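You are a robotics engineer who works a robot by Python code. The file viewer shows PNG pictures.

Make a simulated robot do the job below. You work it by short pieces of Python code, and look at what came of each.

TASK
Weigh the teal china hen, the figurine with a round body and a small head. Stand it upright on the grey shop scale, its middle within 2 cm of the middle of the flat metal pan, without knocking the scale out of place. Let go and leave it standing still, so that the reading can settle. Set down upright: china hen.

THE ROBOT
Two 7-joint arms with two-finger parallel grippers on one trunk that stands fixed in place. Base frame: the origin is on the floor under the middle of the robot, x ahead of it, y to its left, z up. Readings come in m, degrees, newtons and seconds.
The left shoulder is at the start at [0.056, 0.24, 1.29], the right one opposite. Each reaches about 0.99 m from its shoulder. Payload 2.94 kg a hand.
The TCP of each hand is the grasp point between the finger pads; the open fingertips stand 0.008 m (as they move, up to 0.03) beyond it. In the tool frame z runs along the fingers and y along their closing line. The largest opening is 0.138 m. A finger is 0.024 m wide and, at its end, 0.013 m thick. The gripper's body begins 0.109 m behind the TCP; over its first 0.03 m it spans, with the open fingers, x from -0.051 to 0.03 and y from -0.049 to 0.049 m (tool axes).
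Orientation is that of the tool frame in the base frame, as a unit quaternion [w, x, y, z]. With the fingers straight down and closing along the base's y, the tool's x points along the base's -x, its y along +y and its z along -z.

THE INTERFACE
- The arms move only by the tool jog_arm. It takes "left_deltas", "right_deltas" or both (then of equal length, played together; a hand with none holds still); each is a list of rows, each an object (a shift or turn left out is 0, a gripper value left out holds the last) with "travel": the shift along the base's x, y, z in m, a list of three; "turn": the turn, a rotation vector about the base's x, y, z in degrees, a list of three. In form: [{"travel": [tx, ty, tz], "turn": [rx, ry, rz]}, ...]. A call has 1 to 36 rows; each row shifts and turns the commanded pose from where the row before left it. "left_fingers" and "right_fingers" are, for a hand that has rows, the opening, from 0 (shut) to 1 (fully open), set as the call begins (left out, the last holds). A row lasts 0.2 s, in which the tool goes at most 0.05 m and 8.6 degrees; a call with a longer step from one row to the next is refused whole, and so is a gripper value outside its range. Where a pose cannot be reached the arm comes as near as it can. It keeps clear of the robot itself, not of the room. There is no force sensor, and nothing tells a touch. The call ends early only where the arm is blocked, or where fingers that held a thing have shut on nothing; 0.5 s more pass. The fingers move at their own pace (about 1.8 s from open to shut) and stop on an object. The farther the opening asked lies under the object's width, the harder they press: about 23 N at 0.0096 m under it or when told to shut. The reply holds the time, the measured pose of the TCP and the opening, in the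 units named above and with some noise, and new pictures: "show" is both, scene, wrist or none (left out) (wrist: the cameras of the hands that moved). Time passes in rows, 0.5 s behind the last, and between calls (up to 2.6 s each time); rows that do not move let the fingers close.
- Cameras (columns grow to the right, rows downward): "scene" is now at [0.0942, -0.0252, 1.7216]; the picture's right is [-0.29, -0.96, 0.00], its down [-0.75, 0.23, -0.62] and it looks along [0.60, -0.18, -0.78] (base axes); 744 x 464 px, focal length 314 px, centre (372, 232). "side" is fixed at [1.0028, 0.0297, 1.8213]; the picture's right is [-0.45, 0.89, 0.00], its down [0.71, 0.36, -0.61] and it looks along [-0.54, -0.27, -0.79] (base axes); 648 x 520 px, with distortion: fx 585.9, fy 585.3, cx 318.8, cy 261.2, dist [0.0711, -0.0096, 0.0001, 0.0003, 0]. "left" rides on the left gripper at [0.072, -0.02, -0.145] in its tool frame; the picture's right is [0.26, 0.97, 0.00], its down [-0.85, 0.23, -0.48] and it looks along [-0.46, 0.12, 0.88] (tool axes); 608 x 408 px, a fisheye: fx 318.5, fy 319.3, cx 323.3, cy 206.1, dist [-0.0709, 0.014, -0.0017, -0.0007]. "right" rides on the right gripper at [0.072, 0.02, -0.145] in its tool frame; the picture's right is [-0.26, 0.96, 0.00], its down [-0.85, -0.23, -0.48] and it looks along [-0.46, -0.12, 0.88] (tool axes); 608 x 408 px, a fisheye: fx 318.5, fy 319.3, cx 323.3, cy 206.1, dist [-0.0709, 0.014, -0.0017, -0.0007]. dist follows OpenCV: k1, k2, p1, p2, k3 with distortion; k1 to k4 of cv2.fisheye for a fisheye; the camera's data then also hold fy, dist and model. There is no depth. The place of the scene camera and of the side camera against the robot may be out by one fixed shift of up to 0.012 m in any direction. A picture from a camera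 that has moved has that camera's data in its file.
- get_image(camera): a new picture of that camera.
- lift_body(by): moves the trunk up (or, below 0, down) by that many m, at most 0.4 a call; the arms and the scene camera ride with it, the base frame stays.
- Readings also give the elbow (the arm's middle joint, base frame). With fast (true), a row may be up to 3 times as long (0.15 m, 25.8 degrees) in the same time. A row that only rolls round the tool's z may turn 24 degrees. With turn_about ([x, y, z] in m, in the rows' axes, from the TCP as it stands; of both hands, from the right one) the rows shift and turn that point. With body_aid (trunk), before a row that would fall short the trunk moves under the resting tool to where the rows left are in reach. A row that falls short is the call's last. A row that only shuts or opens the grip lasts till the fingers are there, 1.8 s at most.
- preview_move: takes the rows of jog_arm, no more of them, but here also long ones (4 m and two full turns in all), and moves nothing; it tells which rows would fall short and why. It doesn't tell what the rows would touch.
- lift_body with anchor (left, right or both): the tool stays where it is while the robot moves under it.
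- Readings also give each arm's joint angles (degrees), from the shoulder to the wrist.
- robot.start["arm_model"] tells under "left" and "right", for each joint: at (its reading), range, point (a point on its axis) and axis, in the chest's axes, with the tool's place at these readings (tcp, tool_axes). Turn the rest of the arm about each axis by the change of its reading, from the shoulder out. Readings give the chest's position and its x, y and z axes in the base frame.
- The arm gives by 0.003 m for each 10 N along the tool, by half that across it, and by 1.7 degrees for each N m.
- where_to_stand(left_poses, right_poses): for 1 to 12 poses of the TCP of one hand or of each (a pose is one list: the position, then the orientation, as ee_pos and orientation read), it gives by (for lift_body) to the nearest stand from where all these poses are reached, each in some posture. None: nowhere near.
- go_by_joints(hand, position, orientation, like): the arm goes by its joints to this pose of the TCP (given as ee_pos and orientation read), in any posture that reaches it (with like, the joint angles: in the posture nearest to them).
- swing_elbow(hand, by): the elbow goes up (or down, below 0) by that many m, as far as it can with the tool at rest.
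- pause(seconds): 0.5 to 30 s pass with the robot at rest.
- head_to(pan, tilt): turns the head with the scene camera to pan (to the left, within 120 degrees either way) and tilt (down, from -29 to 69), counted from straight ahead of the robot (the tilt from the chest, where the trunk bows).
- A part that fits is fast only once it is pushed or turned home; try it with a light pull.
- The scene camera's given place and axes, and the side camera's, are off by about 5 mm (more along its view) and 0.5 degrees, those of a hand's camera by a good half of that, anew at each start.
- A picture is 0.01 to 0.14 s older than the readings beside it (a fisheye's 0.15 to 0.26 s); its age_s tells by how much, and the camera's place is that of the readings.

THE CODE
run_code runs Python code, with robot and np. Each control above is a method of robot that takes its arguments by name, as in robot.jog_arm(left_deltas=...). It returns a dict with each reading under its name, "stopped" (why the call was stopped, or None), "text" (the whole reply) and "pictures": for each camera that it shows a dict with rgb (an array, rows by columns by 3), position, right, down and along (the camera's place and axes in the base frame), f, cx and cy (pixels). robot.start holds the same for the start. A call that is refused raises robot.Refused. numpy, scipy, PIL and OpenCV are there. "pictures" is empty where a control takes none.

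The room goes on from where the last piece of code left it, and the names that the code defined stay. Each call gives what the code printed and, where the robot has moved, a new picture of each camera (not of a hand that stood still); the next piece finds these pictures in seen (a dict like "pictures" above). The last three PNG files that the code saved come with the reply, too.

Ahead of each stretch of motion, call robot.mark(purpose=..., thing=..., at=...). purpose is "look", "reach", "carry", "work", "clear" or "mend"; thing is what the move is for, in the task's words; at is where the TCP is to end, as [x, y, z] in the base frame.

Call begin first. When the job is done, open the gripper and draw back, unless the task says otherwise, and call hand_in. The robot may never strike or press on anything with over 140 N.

Request:
begin()

```text
The code runs in /workdir/runs/start0.
time_s: 0.0
left_ee_pos: [0.5098, 0.0347, 1.2698]
left_orientation: [0.0, 0.0, 1.0, 0.0]
left_width: 0.1379
left_joint angles: [111.6, 47.9, -67.6, 102.2, 118.2, -99.4, 82.5]
left_elbow: [0.3739, 0.36, 1.4555]
right_ee_pos: [0.433, -0.4256, 1.1947]
right_orientation: [0.0, -0.001, 1.0, 0.0]
right_width: 0.1381
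right_joint angles: [101.2, -7.1, 80.0, 124.7, 71.8, 113.2, 77.7]
right_elbow: [0.4039, -0.0974, 1.3047]
trunk travel left (down, up): [-0.434, 0.3]
chest position: [0.0143, -0.0004, 1.2628]
chest axes: [[0.9992, 0.0, -0.0412], [0.0, 1.0, 0.0], [0.0412, 0.0, 0.9992]]
head pan, tilt: [-17.1, 51.4]
at 0 s; pictures: scene, right, left, side
```

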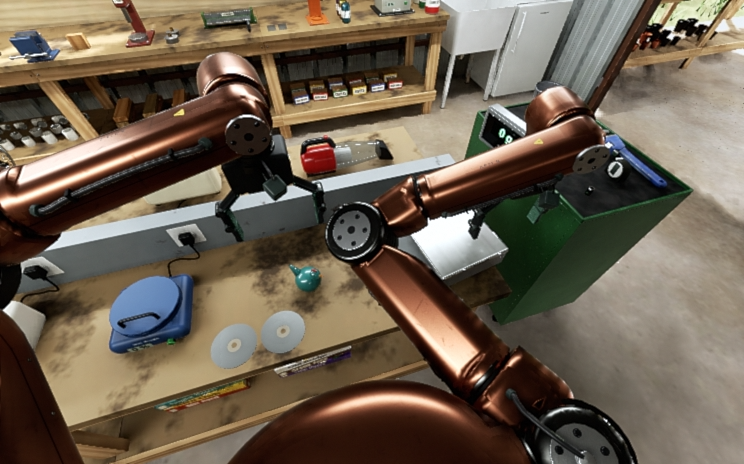

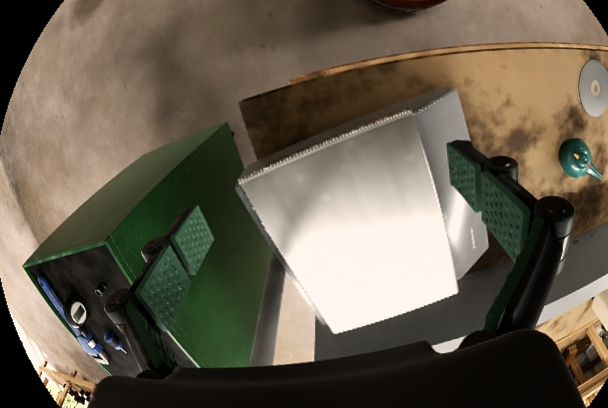

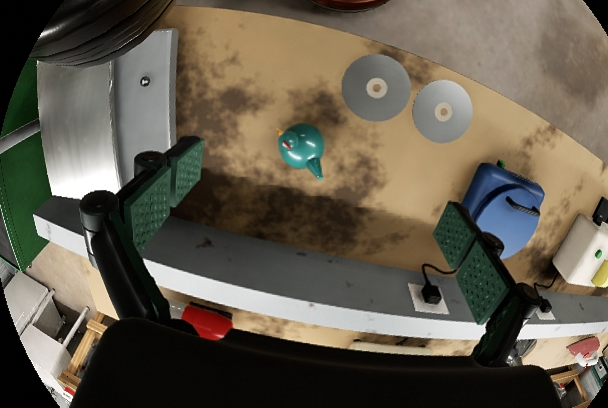

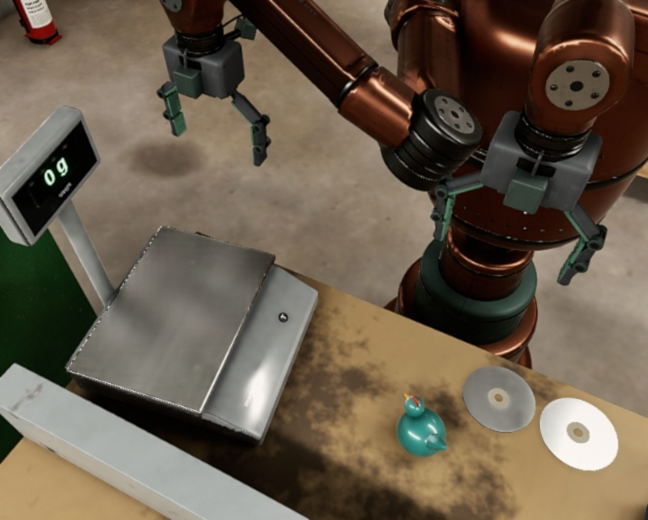

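```python
s=robot.start
for k,v in s.items():
    if k=='pictures':
        for c,p in v.items():
            print(c,{kk:(vv if kk!='rgb' else vv.shape) for kk,vv in p.items()})
    else: print(k,v)
from PIL import Image
import cv2
P0=s['pictures']
def crop(p,x0,y0,x1,y1,sc,name):
    im=Image.fromarray(np.asarray(p['rgb']).astype(np.uint8)).crop((x0,y0,x1,y1)).resize(((x1-x0)*sc,(y1-y0)*sc),Image.BICUBIC)
    im.save(name)
crop(P0['side'],380,380,470,470,10,'a.png')
crop(P0['left'],260,105,350,195,10,'b.png')
crop(P0['scene'],270,245,340,315,12,'c.png')
```

```text
stopped None
text time_s: 0.0
left_ee_pos: [0.5098, 0.0347, 1.2698]
left_orientation: [0.0, 0.0, 1.0, 0.0]
left_width: 0.1379
left_joint angles: [111.6, 47.9, -67.6, 102.2, 118.2, -99.4, 82.5]
left_elbow: [0.3739, 0.36, 1.4555]
right_ee_pos: [0.433, -0.4256, 1.1947]
right_orientation: [0.0, -0.001, 1.0, 0.0]
right_width: 0.1381
right_joint angles: [101.2, -7.1, 80.0, 124.7, 71.8, 113.2, 77.7]
right_elbow: [0.4039, -0.0974, 1.3047]
trunk travel left (down, up): [-0.434, 0.3]
chest position: [0.0143, -0.0004, 1.2628]
chest axes: [[0.9992, 0.0, -0.0412], [0.0, 1.0, 0.0], [0.0412, 0.0, 0.9992]]
head pan, tilt: [-17.1, 51.4]
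time_s 0.0
left_ee_pos [0.5098, 0.0347, 1.2698]
left_orientation [0.0, 0.0, 1.0, 0.0]
left_width 0.1379
left_joint angles [111.6, 47.9, -67.6, 102.2, 118.2, -99.4, 82.5]
left_elbow [0.3739, 0.36, 1.4555]
right_ee_pos [0.433, -0.4256, 1.1947]
right_orientation [0.0, -0.001, 1.0, 0.0]
right_width 0.1381
right_joint angles [101.2, -7.1, 80.0, 124.7, 71.8, 113.2, 77.7]
right_elbow [0.4039, -0.0974, 1.3047]
trunk travel left (down, up) [-0.434, 0.3]
chest position [0.0143, -0.0004, 1.2628]
chest axes [[0.9992, 0.0, -0.0412], [0.0, 1.0, 0.0], [0.0412, 0.0, 0.9992]]
head pan, tilt [-17.1, 51.4]
scene {'position': array([ 0.0942, -0.0252,  1.7216]), 'right': array([-2.942e-01, -9.557e-01,  1.000e-04]), 'down': array([-0.7474,  0.23  , -0.6233]), 'along': array([ 0.5957, -0.1834, -0.782 ]), 'f': 314.1, 'cx': 372.0, 'cy': 232.0, 'age_s': 0.113, 'rgb': (464, 744, 3)}
right {'position': array([ 0.3593, -0.4068,  1.3397]), 'right': array([ 0.2607,  0.9654, -0.001 ]), 'down': array([ 0.8491, -0.2287,  0.476 ]), 'along': array([ 0.4593, -0.125 , -0.8794]), 'f': 318.5, 'cx': 323.3, 'cy': 206.1, 'fy': 319.3, 'dist': array([-0.0709,  0.014 , -0.0017, -0.0007]), 'model': 'fisheye', 'age_s': 0.183, 'rgb': (408, 608, 3)}
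left {'position': array([0.4376, 0.0163, 1.4137]), 'right': array([-0.2609,  0.9654,  0.0023]), 'down': array([0.8491, 0.2284, 0.4764]), 'along': array([ 0.4593,  0.1263, -0.8793]), 'f': 318.5, 'cx': 323.3, 'cy': 206.1, 'fy': 319.3, 'dist': array([-0.0709,  0.014 , -0.0017, -0.0007]), 'model': 'fisheye', 'age_s': 0.231, 'rgb': (408, 608, 3)}
side {'position': array([1.0028, 0.0297, 1.8213]), 'right': array([-0.4475,  0.8943,  0.    ]), 'down': array([ 0.7106,  0.3556, -0.6071]), 'along': array([-0.5429, -0.2717, -0.7946]), 'f': 585.9, 'cx': 318.8, 'cy': 261.2, 'fy': 585.3, 'dist': array([ 0.0711, -0.0096,  0.0001,  0.0003,  0.    ]), 'model': 'radial', 'age_s': 0.094, 'rgb': (520, 648, 3)}
arm_model {'left': {'at': [111.65, 47.89, -67.61, 102.19, 118.17, -99.36, 82.45], 'range': [[-66.0, 170.0], [-23.0, 147.0], [-147.0, 147.0], [2.0, 144.0], [-164.0, 164.0], [-115.0, 115.0], [-172.0, 172.0]], 'point': [[0.0196, 0.175, 0.0001], [0.0399, 0.2401, 0.0287], [0.1296, 0.2843, 0.0797], [0.3485, 0.3586, 0.2073], [0.3888, 0.2565, 0.2417], [0.4825, 0.0352, 0.2838], [0.4848, 0.0352, 0.2289]], 'axis': [[0.0001, -0.9553, -0.2955], [-0.3692, -0.2746, 0.8878], [-0.799, -0.3941, -0.4542], [0.5222, -0.0801, -0.8491], [-0.1227, 0.9782, -0.1678], [-0.9905, -0.1313, -0.0407], [-0.0411, 0.0, 0.9992]], 'slides': [False, False, False, False, False, False, False], 'tcp': [0.4931, 0.0352, 0.027], 'tool_axes': [[-0.9992, 0.0001, -0.0411], [0.0001, 1.0, 0.0], [0.0411, 0.0, -0.9992]]}, 'right': {'at': [101.24, -7.08, 80.01, 124.7, 71.81, 113.17, 77.73], 'range': [[-66.0, 170.0], [-23.0, 147.0], [-147.0, 147.0], [2.0, 144.0], [-164.0, 164.0], [-115.0, 115.0], [-172.0, 172.0]], 'point': [[0.0196, -0.1749, 0.0001], [0.041, -0.2411, 0.0251], [0.1414, -0.1911, 0.0306], [0.3873, -0.0993, 0.0592], [0.3938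, -0.2012, 0.1123], [0.4083, -0.4261, 0.2057], [0.4106, -0.4261, 0.1508]], 'axis': [[-0.0001, -0.9553, 0.2956], [0.1953, -0.2899, -0.9369], [0.8941, 0.4452, 0.0486], [0.2622, -0.4324, -0.8627], [-0.2105, -0.8981, 0.3862], [0.9766, -0.2113, 0.0409], [0.0416, -0.0012, -0.9991]], 'slides': [False, False, False, False, False, False, False], 'tcp': [0.419, -0.4264, -0.051], 'tool_axes': [[-0.9991, -0.0013, -0.0416], [-0.0013, 1.0, -0.0013], [0.0416, -0.0012, -0.9991]]}}
at 0 s; pictures: a.png, b.png, c.png
```

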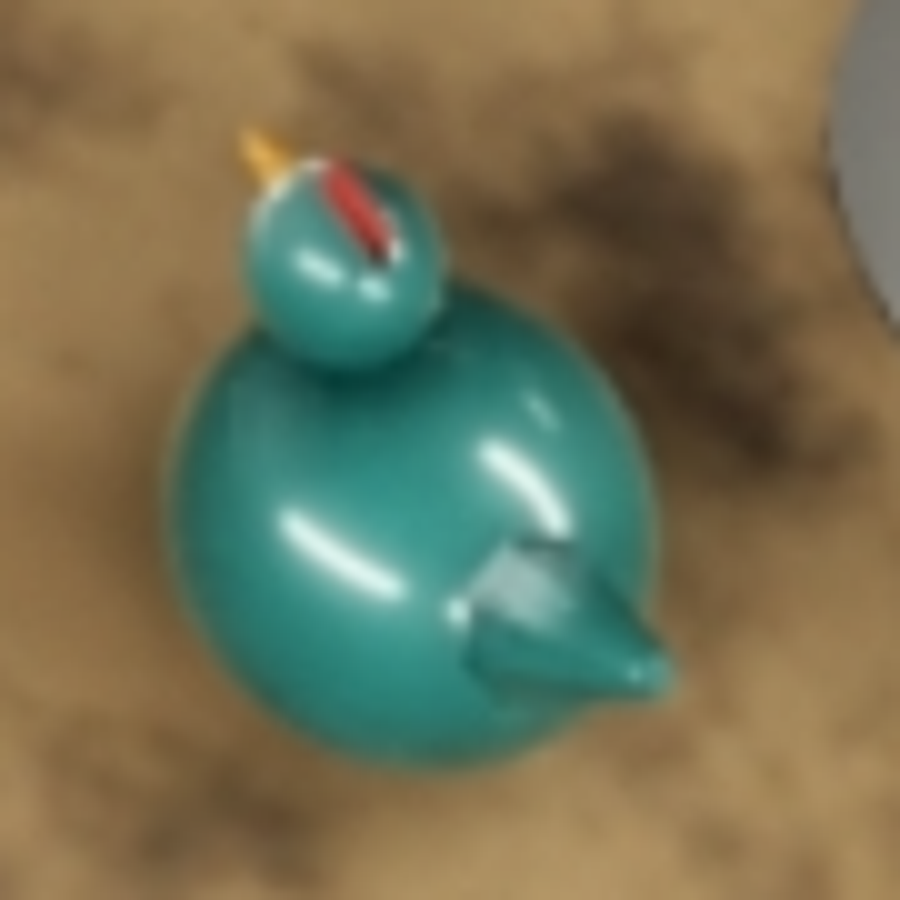

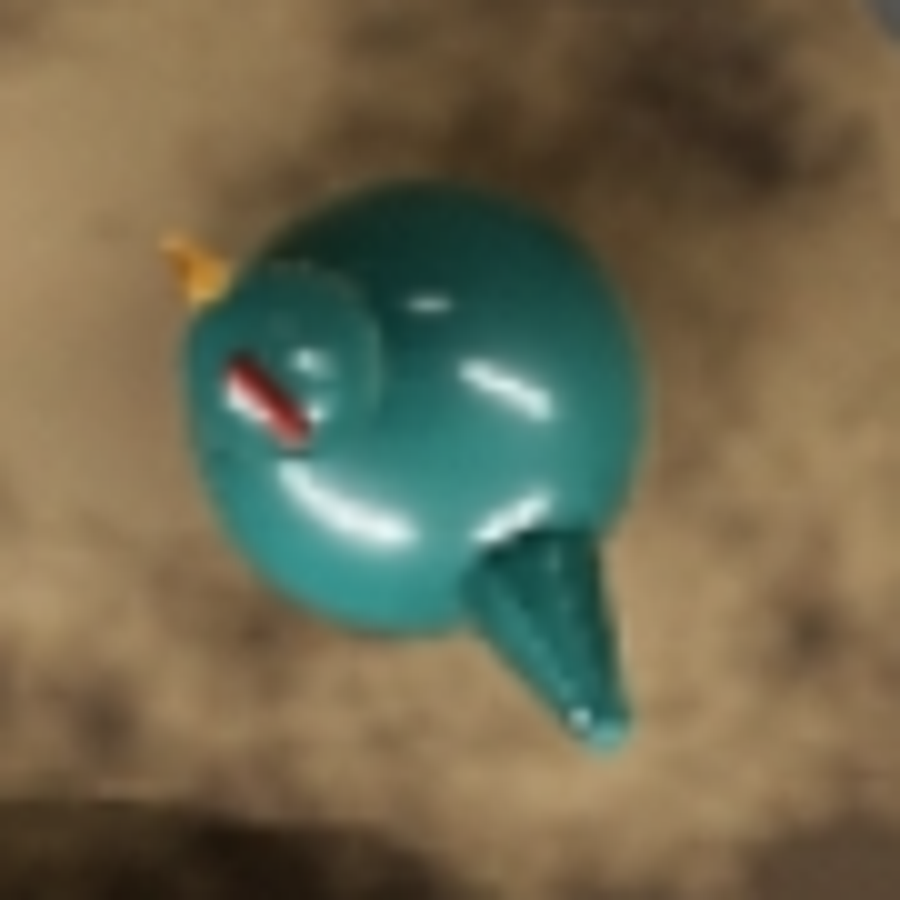

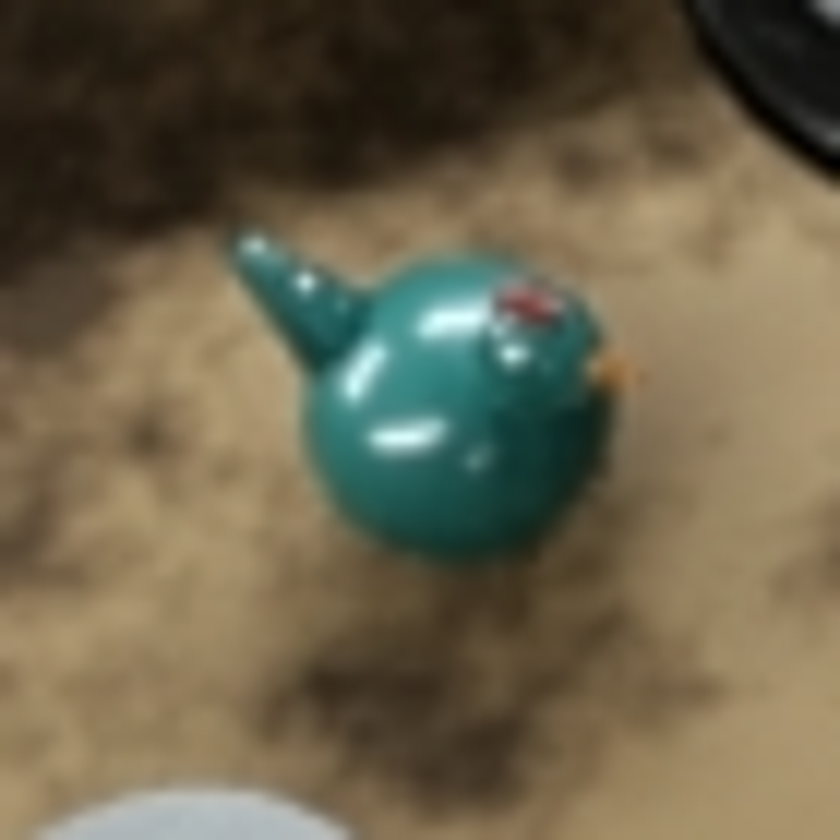

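```python
crop(P0['right'],535,120,608,195,10,'a.png')
crop(P0['side'],50,210,330,460,4,'b.png')
crop(P0['right'],225,80,505,345,4,'c.png')
```

```text
at 0 s; pictures: a.png, b.png, c.png
```

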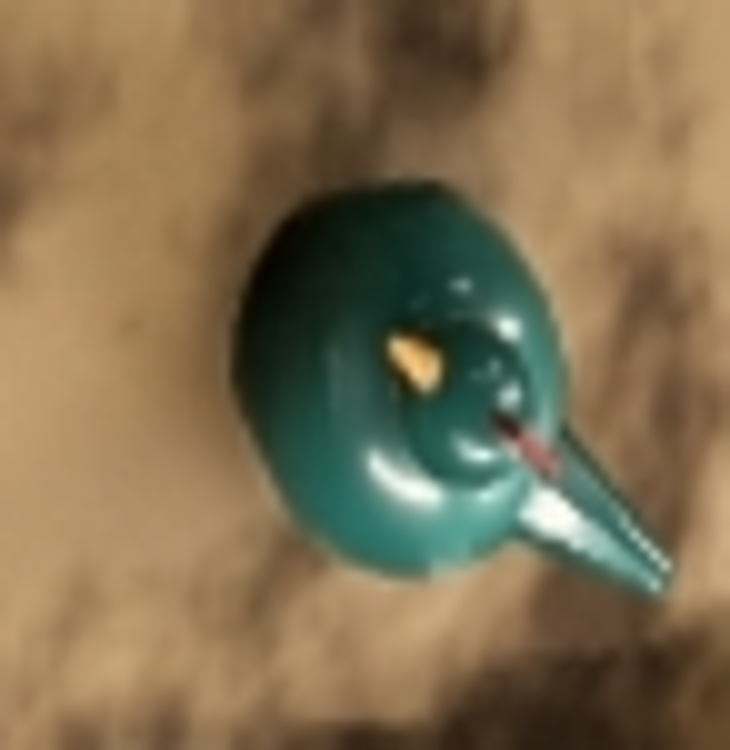

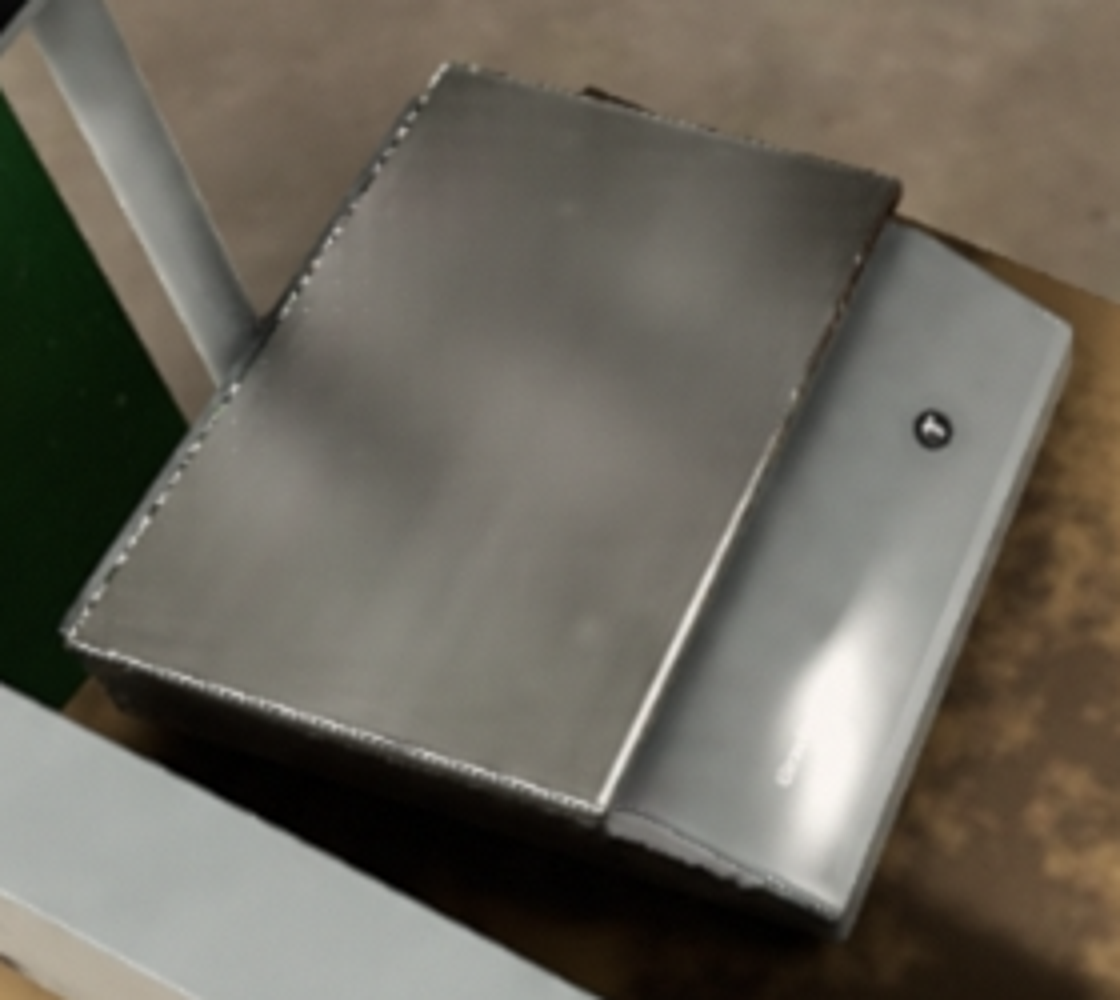

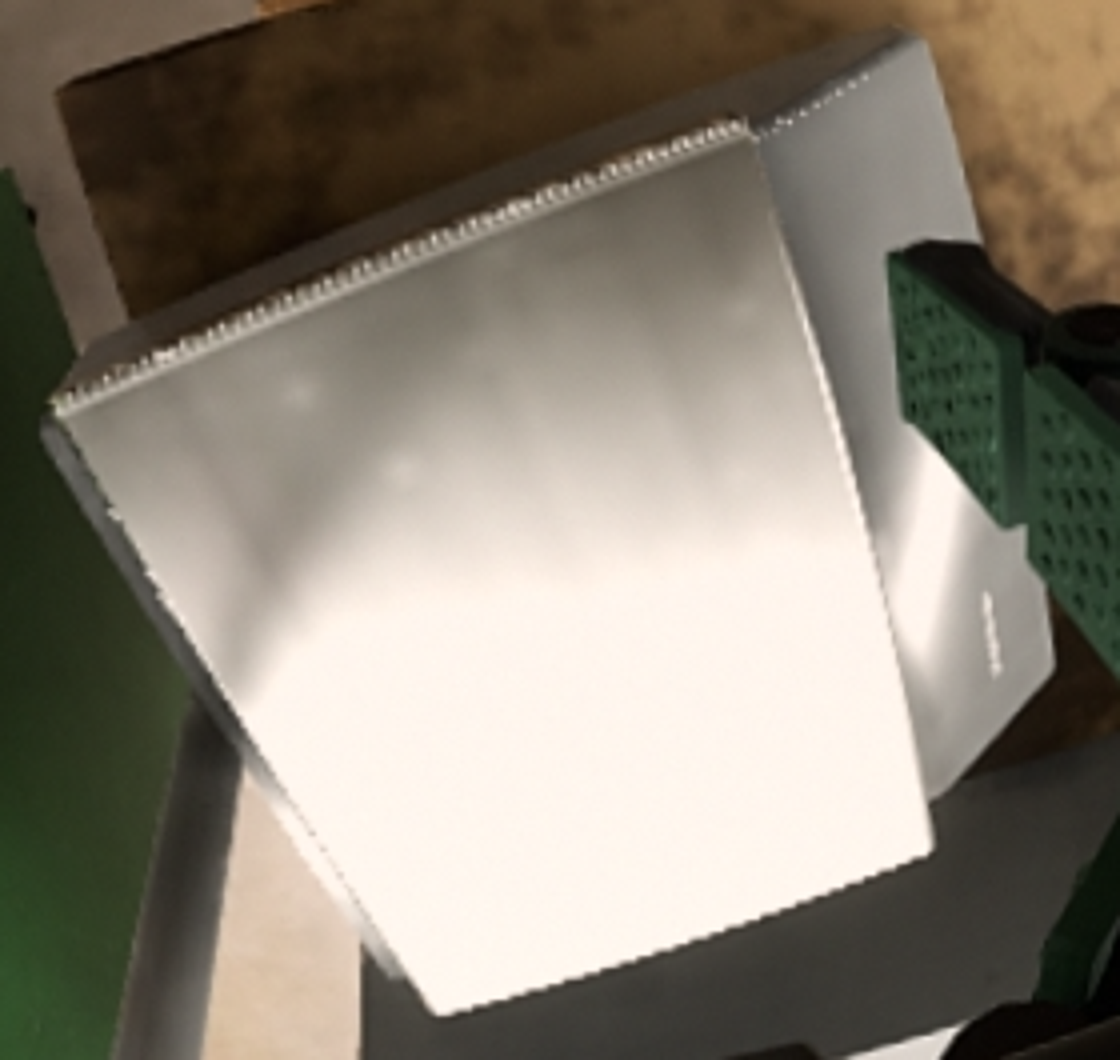

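```python
def ray(p,u,v):
    # u,v in pixel-index coordinates
    K=np.array([[p['f'],0,p['cx']],[0,p.get('fy',p['f']),p['cy']],[0,0,1.]])
    pt=np.array([[[u,v]]],float)
    m=p.get('model')
    if m=='fisheye': n=cv2.fisheye.undistortPoints(pt,K,np.array(p['dist'],float))[0,0]
    elif m=='radial': n=cv2.undistortPoints(pt,K,np.array(p['dist'],float))[0,0]
    else: n=np.array([(u-p['cx'])/p['f'],(v-p['cy'])/p['f']])
    d=n[0]*np.array(p['right'])+n[1]*np.array(p['down'])+np.array(p['along'])
    return np.array(p['position'],float),d/np.linalg.norm(d)
def proj(p,X):
    X=np.atleast_2d(X).astype(float)
    R=np.array([p['right'],p['down'],p['along']])
    Xc=(X-np.array(p['position']))@R.T
    K=np.array([[p['f'],0,p['cx']],[0,p.get('fy',p['f']),p['cy']],[0,0,1.]])
    m=p.get('model')
    z=np.zeros(3)
    if m=='fisheye': return cv2.fisheye.projectPoints(Xc[None],z,z,K,np.array(p['dist'],float))[0][0]
    d=np.array(p['dist'],float) if m=='radial' else np.zeros(5)
    return cv2.projectPoints(Xc,z,z,K,d)[0][:,0]
def tri(obs):
    A=np.zeros((3,3));b=np.zeros(3);rs=[ray(*o) for o in obs]
    for o,d in rs:
        M=np.eye(3)-np.outer(d,d);A+=M;b+=M@o
    X=np.linalg.solve(A,b)
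    return X.round(4),[round(float(np.linalg.norm(np.cross(X-o,d))),4) for o,d in rs]
def onz(p,u,v,z):
    o,d=ray(p,u,v);return o+d*(z-o[2])/d[2]
S,L,R,C=P0['side'],P0['left'],P0['right'],P0['scene']
def c(p,x0,y0,sc,u,v): return (p,x0+u/sc-.5,y0+v/sc-.5)
feats={'beak':[(245,130),(170,240),(630,378),(393,340)],
'comb':[(358,210),(268,400),(528,303),(530,445)],
'tail':[(655,675),(605,735),(250,245),(660,583)],
'head':[(345,265),(290,350),(545,340),(465,400)],
'body':[(415,525),(413,410),(458,410),(400,378)]}
for k,f in feats.items():
    ob=[c(S,380,380,10,*f[0]),c(L,260,105,10,*f[1]),c(C,270,245,12,*f[2]),c(R,535,120,10,*f[3])]
    print(k,tri(ob),'LR',tri([ob[1],ob[3]]))
ps=[(447,65),(900,183),(603,812),(68,640)]
pr=[(58,412),(750,132),(935,850),(438,1018)]
for a,b in zip(ps,pr):
    print('pan',tri([c(S,50,210,4,*a),c(R,225,80,4,*b)]))
print('cd1',tri([(S,498.5,398),(L,376,88),(C,283,331),(R,595,88)]))
print('cd2',tri([(S,578,433),(L,442.5,111.5),(C,234,345)]))
crop(C,395,200,525,295,8,'a.png')
crop(L,20,10,220,260,4,'b.png')
crop(S,450,355,630,480,6,'c.png')
```

```text
beak (array([ 0.5753, -0.0236,  0.9465]), [0.0077, 0.0052, 0.0015, 0.0051]) LR (array([ 0.5727, -0.0204,  0.9504]), [0.0027, 0.0027])
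comb (array([ 0.5897, -0.0029,  0.9677]), [0.007, 0.0055, 0.0033, 0.0057]) LR (array([5.871e-01, 5.000e-04, 9.720e-01]), [0.0029, 0.0029])
tail (array([0.6335, 0.0598, 0.9568]), [0.0057, 0.0057, 0.0051, 0.0059]) LR (array([0.6312, 0.0628, 0.9612]), [0.0033, 0.0033])
head (array([ 0.5893, -0.003 ,  0.948 ]), [0.0069, 0.0074, 0.0041, 0.0056]) LR (array([0.5861, 0.0011, 0.9516]), [0.0038, 0.0038])
body (array([0.606 , 0.0204, 0.9046]), [0.0062, 0.0045, 0.0032, 0.0056]) LR (array([0.6032, 0.0223, 0.9103]), [0.0028, 0.0028])
pan (array([ 0.487 , -0.5554,  0.9823]), [0.0036, 0.0036])
pan (array([ 0.4542, -0.3297,  0.9874]), [0.0041, 0.0041])
pan (array([ 0.7636, -0.2834,  0.9862]), [0.0035, 0.0035])
pan (array([ 0.7967, -0.5078,  0.9869]), [0.0026, 0.0026])
cd1 (array([0.4788, 0.116 , 0.8811]), [0.0069, 0.0048, 0.0049, 0.0059])
cd2 (array([0.4787, 0.2469, 0.8718]), [0.0033, 0.0057, 0.0025])
at 0 s; pictures: a.png, b.png, c.png
```

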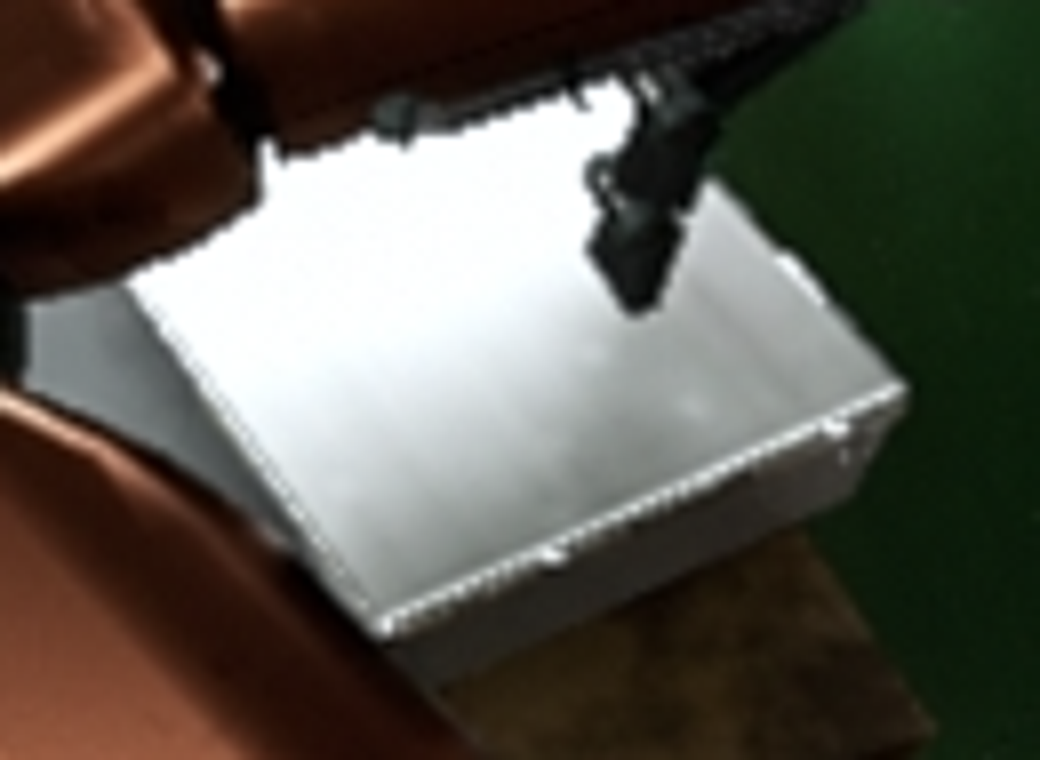

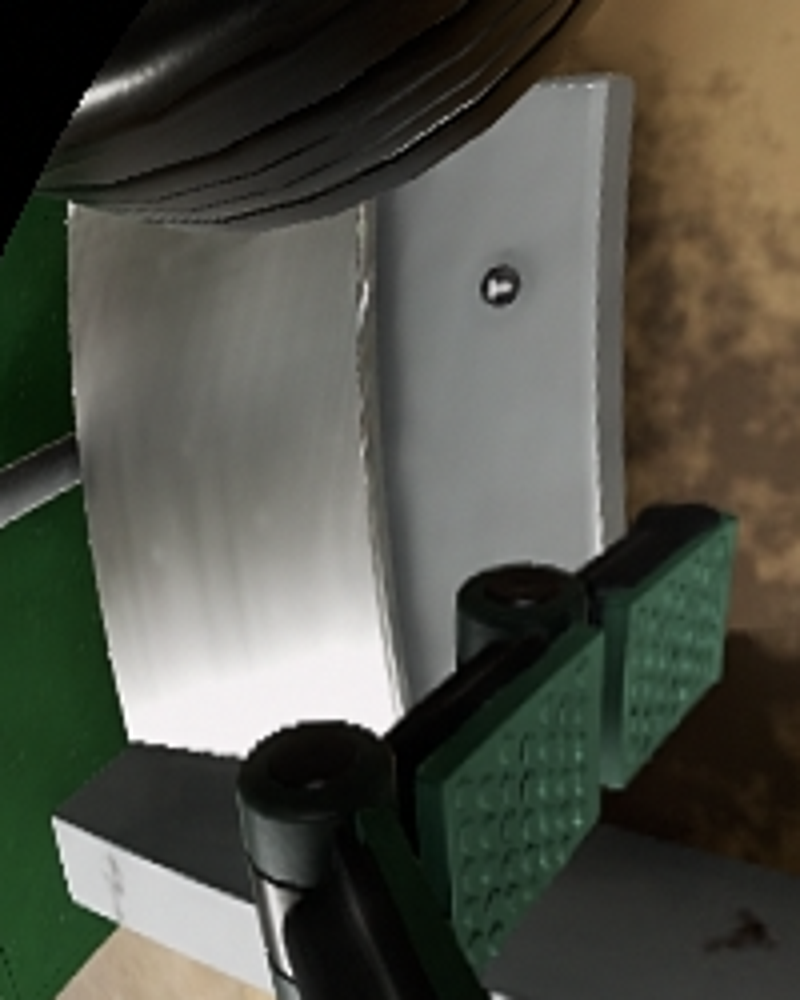

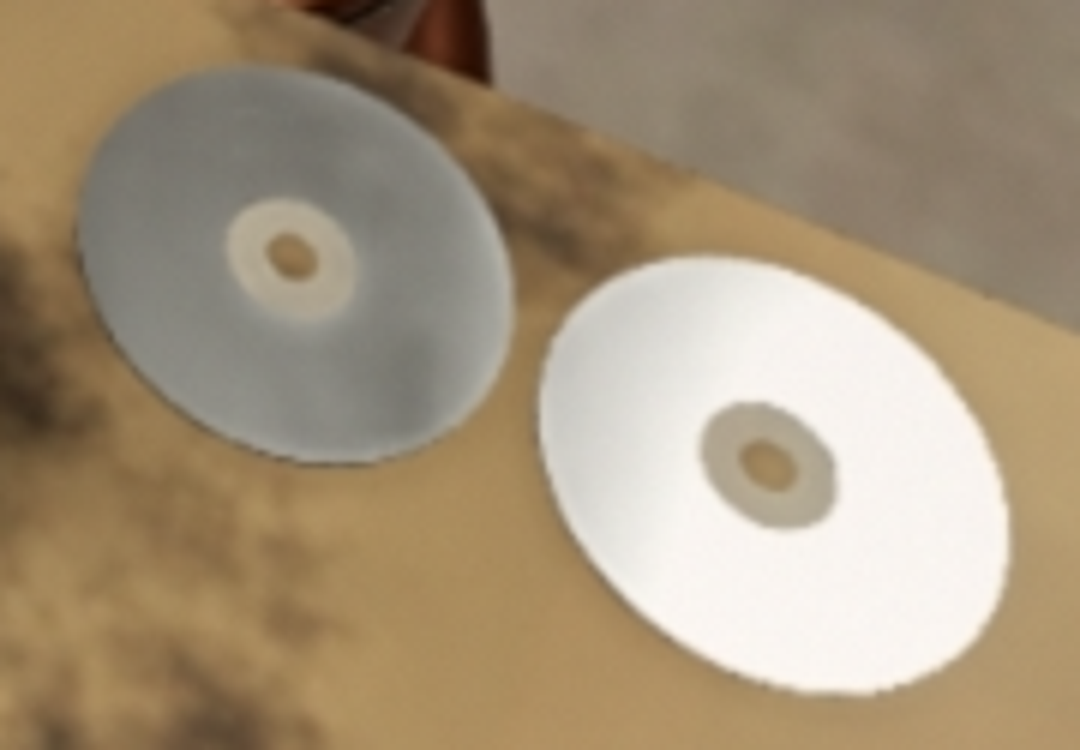

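```python
crop(S,140,20,290,180,6,'a.png')
crop(S,415,130,625,300,5,'b.png')
# rectified bench views for matching
def rect(p,z,x0=0.38,x1=0.85,y0=-0.28,y1=0.40,res=0.001):
    xs=np.arange(x1,x0,-res);ys=np.arange(y1,y0,-res)
    X,Y=np.meshgrid(xs,ys,indexing='ij')
    uv=proj(p,np.c_[X.ravel(),Y.ravel(),np.full(X.size,z)]).reshape(X.shape+(2,)).astype(np.float32)
    return cv2.remap(np.asarray(p['rgb']).astype(np.uint8),uv[...,0],uv[...,1],cv2.INTER_CUBIC)
ims=[rect(p,0.875) for p in (S,L,C,R)]
Image.fromarray(np.vstack([np.hstack(ims[:2]),np.hstack(ims[2:])])).save('c.png')
```

```text
at 0 s; pictures: a.png, b.png, c.png
```

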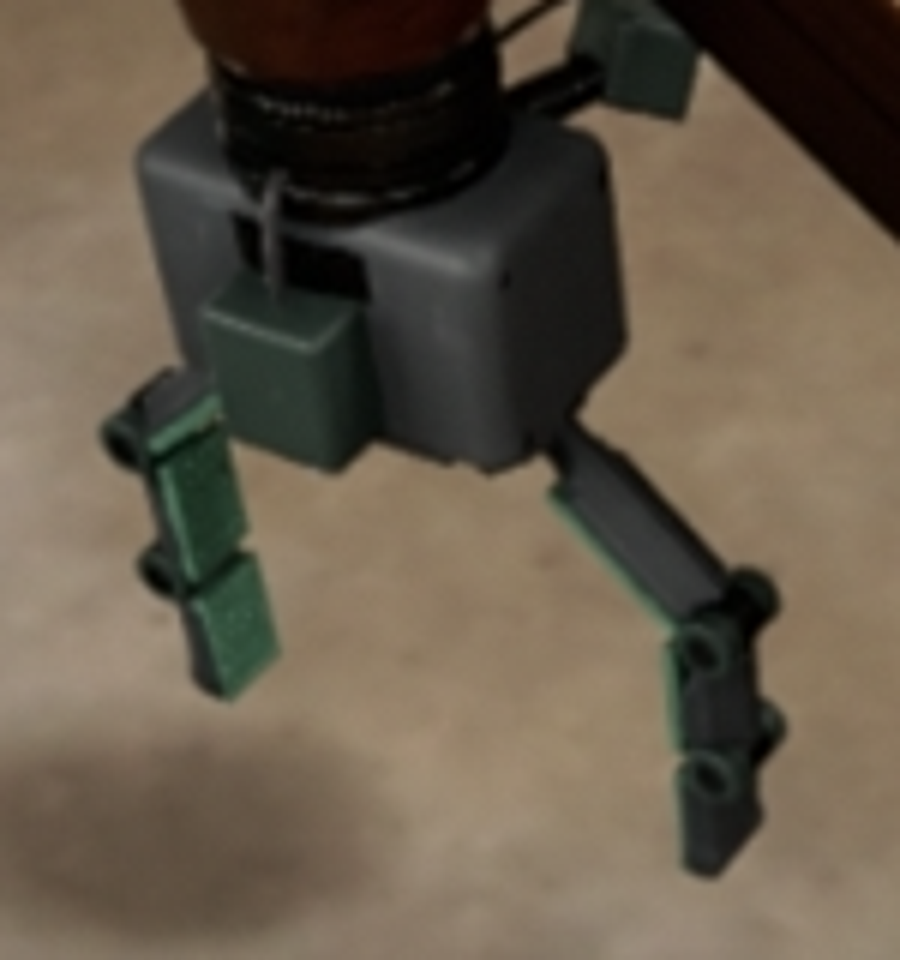

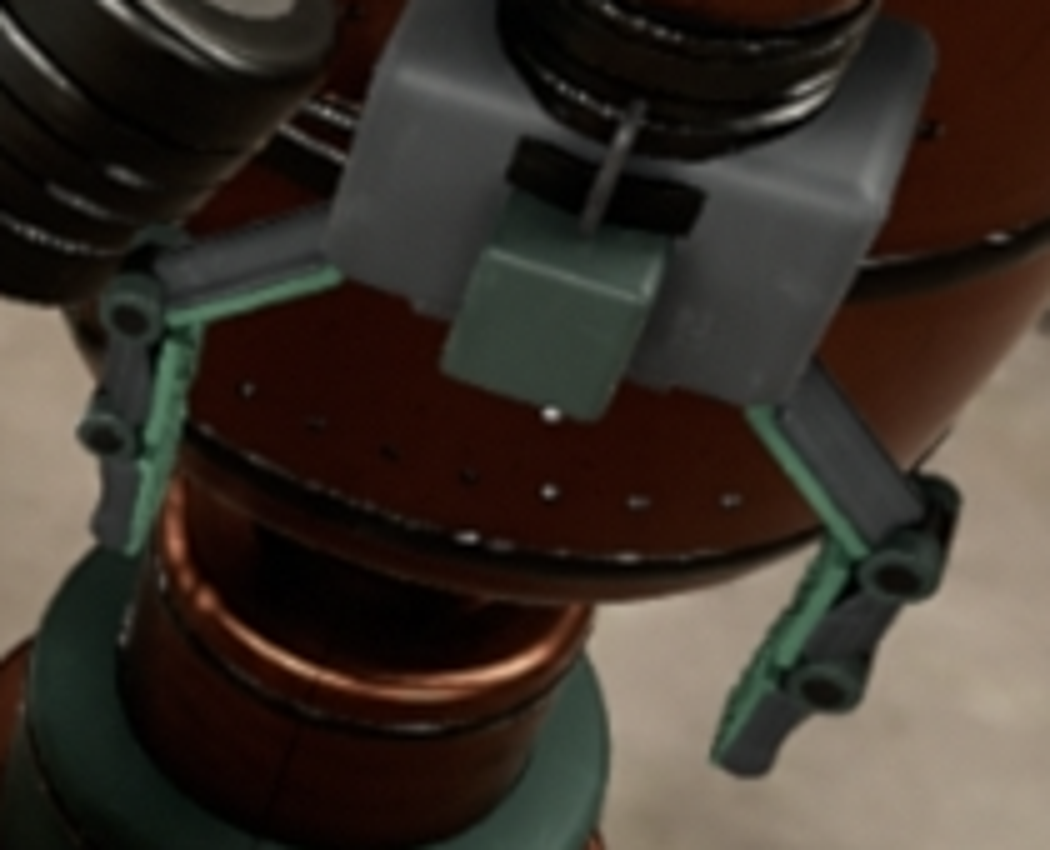

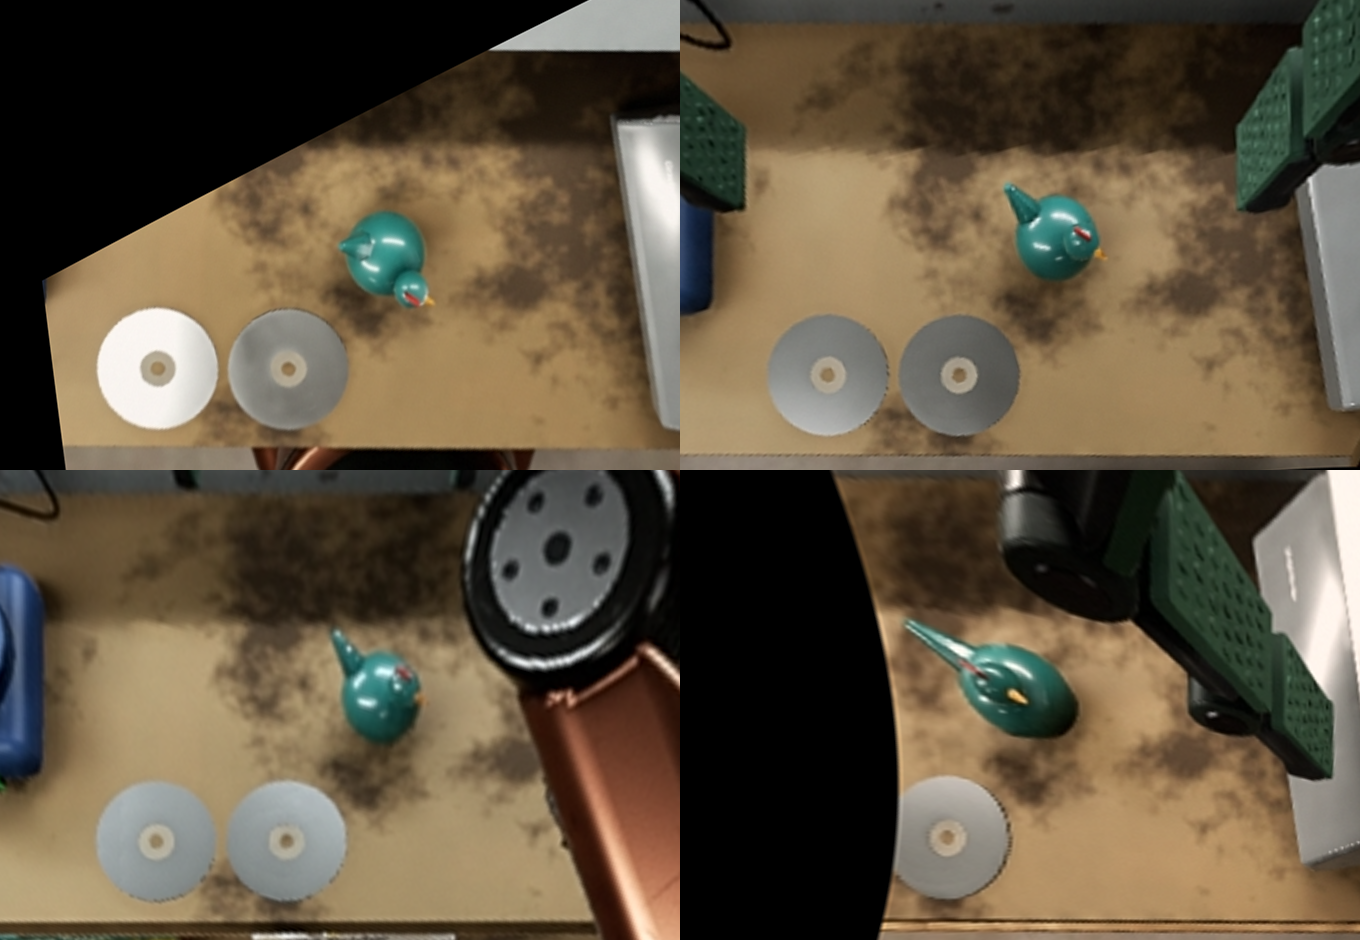

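```python
from scipy.optimize import least_squares
from scipy.spatial.transform import Rotation as Rot
def gray(im): 
    g=np.log(cv2.cvtColor(im,cv2.COLOR_RGB2GRAY).astype(np.float32)+10)
    return cv2.GaussianBlur(g,(0,0),1.5)-cv2.GaussianBlur(g,(0,0),12)
def matches(pa,pb,z=0.875,x0=0.38,x1=0.85,y0=-0.28,y1=0.40,h=22,sr=20,thr=0.8,step=30):
    A=rect(pa,z,x0,x1,y0,y1);B=rect(pb,z,x0,x1,y0,y1)
    a=gray(A);b=gray(B);out={}
    for i in range(h+sr,a.shape[0]-h-sr,step):
        for j in range(h+sr,a.shape[1]-h-sr,step):
            t=a[i-h:i+h+1,j-h:j+h+1]
            T=A[i-h:i+h+1,j-h:j+h+1].astype(int)
            if t.std()<0.02 or (T[...,1]>T[...,0]+8).mean()>0.01 or (T.sum(2)==0).any(): continue
            r=cv2.matchTemplate(b[i-h-sr:i+h+sr+1,j-h-sr:j+h+sr+1],t,cv2.TM_CCOEFF_NORMED)
            _,m,_,(u,v)=cv2.minMaxLoc(r)
            if m<thr or u in(0,2*sr) or v in (0,2*sr): continue
            hu=r[v,u-1]-2*m+r[v,u+1];hv=r[v-1,u]-2*m+r[v+1,u]
            if min(-hu,-hv)<0.008: continue
            du=0.5*(r[v,u-1]-r[v,u+1])/hu;dv=0.5*(r[v-1,u]-r[v+1,u])/hv
            Xa=[x1-i*.001,y1-j*.001,z];Xb=[x1-(i+v+dv-sr)*.001,y1-(j+u+du-sr)*.001,z]
            out[(i,j)]=(Xa,proj(pa,Xa)[0],proj(pb,Xb)[0],m)
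    return out
cams={'S':S,'L':L,'C':C,'R':R}
tp={}
for k in 'SCR':
    m=matches(L,cams[k]);print(k,len(m))
    for key,(Xa,ua,ub,sc) in m.items():
        if Xa[1]<-0.19 or Xa[0]<0.425: continue
        tp.setdefault(key,{'X':Xa,'o':{'L':ua}})['o'][k]=ub
fp={}
for k,f in feats.items():
    if k in('body','head'):continue
    ob=[c(S,380,380,10,*f[0]),c(L,260,105,10,*f[1]),c(C,270,245,12,*f[2]),c(R,535,120,10,*f[3])]
    fp[k]={'X':tri(ob)[0],'o':{n:np.array(o[1:]) for n,o in zip('SLCR',ob)}}
ob=[c(S,50,210,4,932,429),c(L,20,10,4,500,286)]
fp['btn']={'X':tri(ob)[0],'o':{n:np.array(o[1:]) for n,o in zip('SL',ob)}}
pano={'S':[np.array(c(S,50,210,4,*a)[1:]) for a in ps],'R':[np.array(c(R,225,80,4,*a)[1:]) for a in pr],
      'C':[np.array(c(C,395,200,8,905,385)[1:]),np.array(c(C,395,200,8,380,625)[1:]),None,None]}
def adj(p,e):
    q=dict(p);M=Rot.from_rotvec(e[3:]).as_matrix()
    q['position']=np.array(p['position'])+e[:3]
    for k in('right','down','along'): q[k]=M@np.array(p[k])
    return q
def pancorn(v):
    cx,cy,z,a,hl,hw=v
    e1=np.array([np.cos(a),np.sin(a),0]);e2=np.array([-np.sin(a),np.cos(a),0]);o=np.array([cx,cy,z])
    return np.array([o-hl*e1-hw*e2,o-hl*e1+hw*e2,o+hl*e1+hw*e2,o+hl*e1-hw*e2])
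# known fingertip corners in the side picture (pad's end, +x edge)
known=[([0.433+.012,-0.4256-.069,1.1947-.008],c(S,140,20,6,232,700)[1:]),
       ([0.433-.012,-0.4256-.069,1.1947-.008],c(S,140,20,6,282,652)[1:]),
       ([0.433+.012,-0.4256+.069,1.1947-.008],c(S,140,20,6,683,868)[1:]),
       ([0.5098+.012,0.0347-.069,1.2698-.008],c(S,415,130,5,137,555)[1:]),
       ([0.5098+.012,0.0347+.069,1.2698-.008],c(S,415,130,5,710,760)[1:])]
for X,u in known: print(proj(S,X)[0].round(1),np.round(u,1))
tk=list(tp);fk=list(fp)
def res(x):
    E={k:x[6*i:6*i+6] for i,k in enumerate('SLCR')};Q={k:adj(cams[k],E[k]) for k in E}
    zb=x[24];pv=x[25:31];T=x[31:31+2*len(tk)].reshape(-1,2);F=x[31+2*len(tk):].reshape(-1,3)
    r=[]
    for k in 'SLCR':
        sp,sa=(0.008,0.5) if k in 'SC' else (0.0025,0.28)
        r+=[E[k][:3]/sp,E[k][3:]/np.radians(sa)]
        idx=[i for i,t in enumerate(tk) if k in tp[t]['o']]
        r.append((proj(Q[k],np.c_[T[idx],np.full(len(idx),zb)])-np.array([tp[tk[i]]['o'][k] for i in idx])).ravel()/0.4)
        idx=[i for i,t in enumerate(fk) if k in fp[t]['o']]
        r.append((proj(Q[k],F[idx])-np.array([fp[fk[i]]['o'][k] for i in idx])).ravel()/0.7)
        if k in pano:
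            u=proj(Q[k],pancorn(pv))
            for a,b in zip(u,pano[k]):
                if b is not None: r.append((a-b)/0.8)
    for X,u in known: r.append((proj(Q['S'],X)[0]-u)/1.5)
    return np.concatenate(r)
x0=np.r_[np.zeros(24),0.875,[0.625,-0.419,0.986,0.15,0.156,0.114],np.array([tp[t]['X'][:2] for t in tk]).ravel(),np.array([fp[t]['X'] for t in fk]).ravel()]
sol=least_squares(res,x0,loss='soft_l1',x_scale=0.01)
x=sol.x;print(np.sqrt(np.mean(sol.fun**2)))
sd=np.sqrt(np.diag(np.linalg.inv(sol.jac.T@sol.jac)))
for i,k in enumerate('SLCR'): print(k,x[6*i:6*i+3].round(4),np.degrees(x[6*i+3:6*i+6]).round(2))
print('bench',x[24],sd[24],'pan',x[25:31].round(4),sd[25:31].round(4))
print(dict(zip(fk,x[31+2*len(tk):].reshape(-1,3).round(4))))
Q={k:adj(cams[k],x[6*i:6*i+6]) for i,k in enumerate('SLCR')};xba=x.copy()
```

```text
S 71
C 89
R 43
[182.6 138.6] [178.2 136.2]
[191.1 129.9] [186.5 128.2]
[257.1 165.7] [253.3 164.2]
[447.3 241. ] [441.9 240.5]
[562.2 282.1] [556.5 281.5]
0.41770613199264583
S [-0.0013  0.0022  0.0022] [ 0.36 -0.04 -0.07]
L [ 0.0021 -0.002  -0.0013] [ 0.19 -0.37  0.02]
C [-0.0058  0.006   0.0028] [ 0.1  -0.35 -0.2 ]
R [ 0.0014  0.0005 -0.0039] [-0.32  0.07  0.07]
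bench 0.8757532467249179 0.0033649510663311248 pan [ 0.6239 -0.4166  0.9818  0.1474  0.1564  0.1134] [0.0017 0.002  0.003  0.0036 0.0009 0.0007]
{'beak': array([ 0.5771, -0.0209,  0.9431]), 'comb': array([5.917e-01, 3.000e-04, 9.643e-01]), 'tail': array([0.6361, 0.064 , 0.9534]), 'btn': array([ 0.5388, -0.2651,  0.9402])}
at 0 s; pictures: none, as the robot has not moved
```

```python
def contour(p,ctr,rad,sc=6):
    u,v=proj(p,ctr)[0];x0=int(max(u-rad,0));y0=int(max(v-rad,0))
    im=np.asarray(p['rgb']).astype(np.float32)[y0:int(v+rad),x0:int(u+rad)]
    im=cv2.resize(im,None,fx=sc,fy=sc,interpolation=cv2.INTER_CUBIC)
    m=((im[...,1]-im[...,0])>2).astype(np.uint8)
    cs,_=cv2.findContours(m,cv2.RETR_EXTERNAL,cv2.CHAIN_APPROX_NONE)
    cs=[k for k in cs if cv2.pointPolygonTest(k,(float((u-x0)*sc),float((v-y0)*sc)),False)>0]
    k=cs[0][::8,0].astype(float)
    return (k+.5)/sc-.5+[x0,y0]
ctr=[0.608,0.023,0.902]
rays=[]
for k in 'SLCR':
    for u,v in contour(Q[k],ctr,45): rays.append(ray(Q[k],u,v))
O=np.array([r[0] for r in rays]);D=np.array([r[1] for r in rays])
yaw=np.arctan2(0.064+0.0209,0.6361-0.5771);print('yaw',np.degrees(yaw))
def ell(v,O=O,D=D,yaw=yaw):
    M=Rot.from_euler('z',yaw).as_matrix()
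    o=((O-v[:3])@M)/v[3:6];d=(D@M)/v[3:6];d/=np.linalg.norm(d,axis=1)[:,None]
    return (np.linalg.norm(np.cross(o,d),axis=1)-1)*0.038
so=least_squares(ell,ctr+[0.042,0.038,0.034],loss='cauchy',f_scale=0.0007);print(so.x.round(4),np.median(abs(so.fun)))
# pads in the tool frame from the right camera
for nm,uv in dict(tip_near=(890,255),tip_far=(903,415),joint_near=(1000,340),joint_far=(1005,525)).items():
    o,d=ray(*c(R,225,80,4,*uv));X=o+d*((-0.4256+0.069)-o[1])/d[1];print(nm,(X-[0.433,-0.4256,1.1947]).round(4))
# the back rail and display
print('rail end',tri([(Q['S'],16,364),c(Q['L'],20,10,4,55,815)]))
print('display corner',tri([(Q['S'],80,110),(Q['C'],527,131)]),tri([(Q['S'],56,171),(Q['C'],505,136)]))
r=robot.preview_move(left_deltas=[{'travel':[-0.05,0.28,0]},{},{},{},{}],right_deltas=[{'travel':[0.175,0.448,-0.14],'turn':[0,0,55]},{'travel':[0,0,-0.145]},{'travel':[0,0,0.16]},{'travel':[0.016,-0.44,0],'turn':[0,0,-30]},{'travel':[0,0,-0.054]}])
print(r['text'])
```

```text
yaw 55.2032023834418
[0.6082 0.024  0.9036 0.0387 0.0391 0.0356] 0.0006801799840394944
tip_near [-0.0148  0.069  -0.004 ]
tip_far [ 0.0095  0.069  -0.0057]
joint_near [-0.0167  0.069   0.0309]
joint_far [0.0066 0.069  0.0303]
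rail end (array([ 0.8306, -0.5491,  1.025 ]), [0.0006, 0.0006])
display corner (array([ 0.574 , -0.5313,  1.3178]), [0.0009, 0.0009]) (array([ 0.6404, -0.5386,  1.2607]), [0.0005, 0.0005])
right hand would fall short: row 1, 2, 3, 4 (row 1: joint 2, 3 at its end (1 is at the shoulder); short by 0.183 m and 20.0 degrees; another posture of the arm reaches the last pose; with body_aid the robot looks for a place from which the rows are in reach)
at 0 s; pictures: scene, side
```

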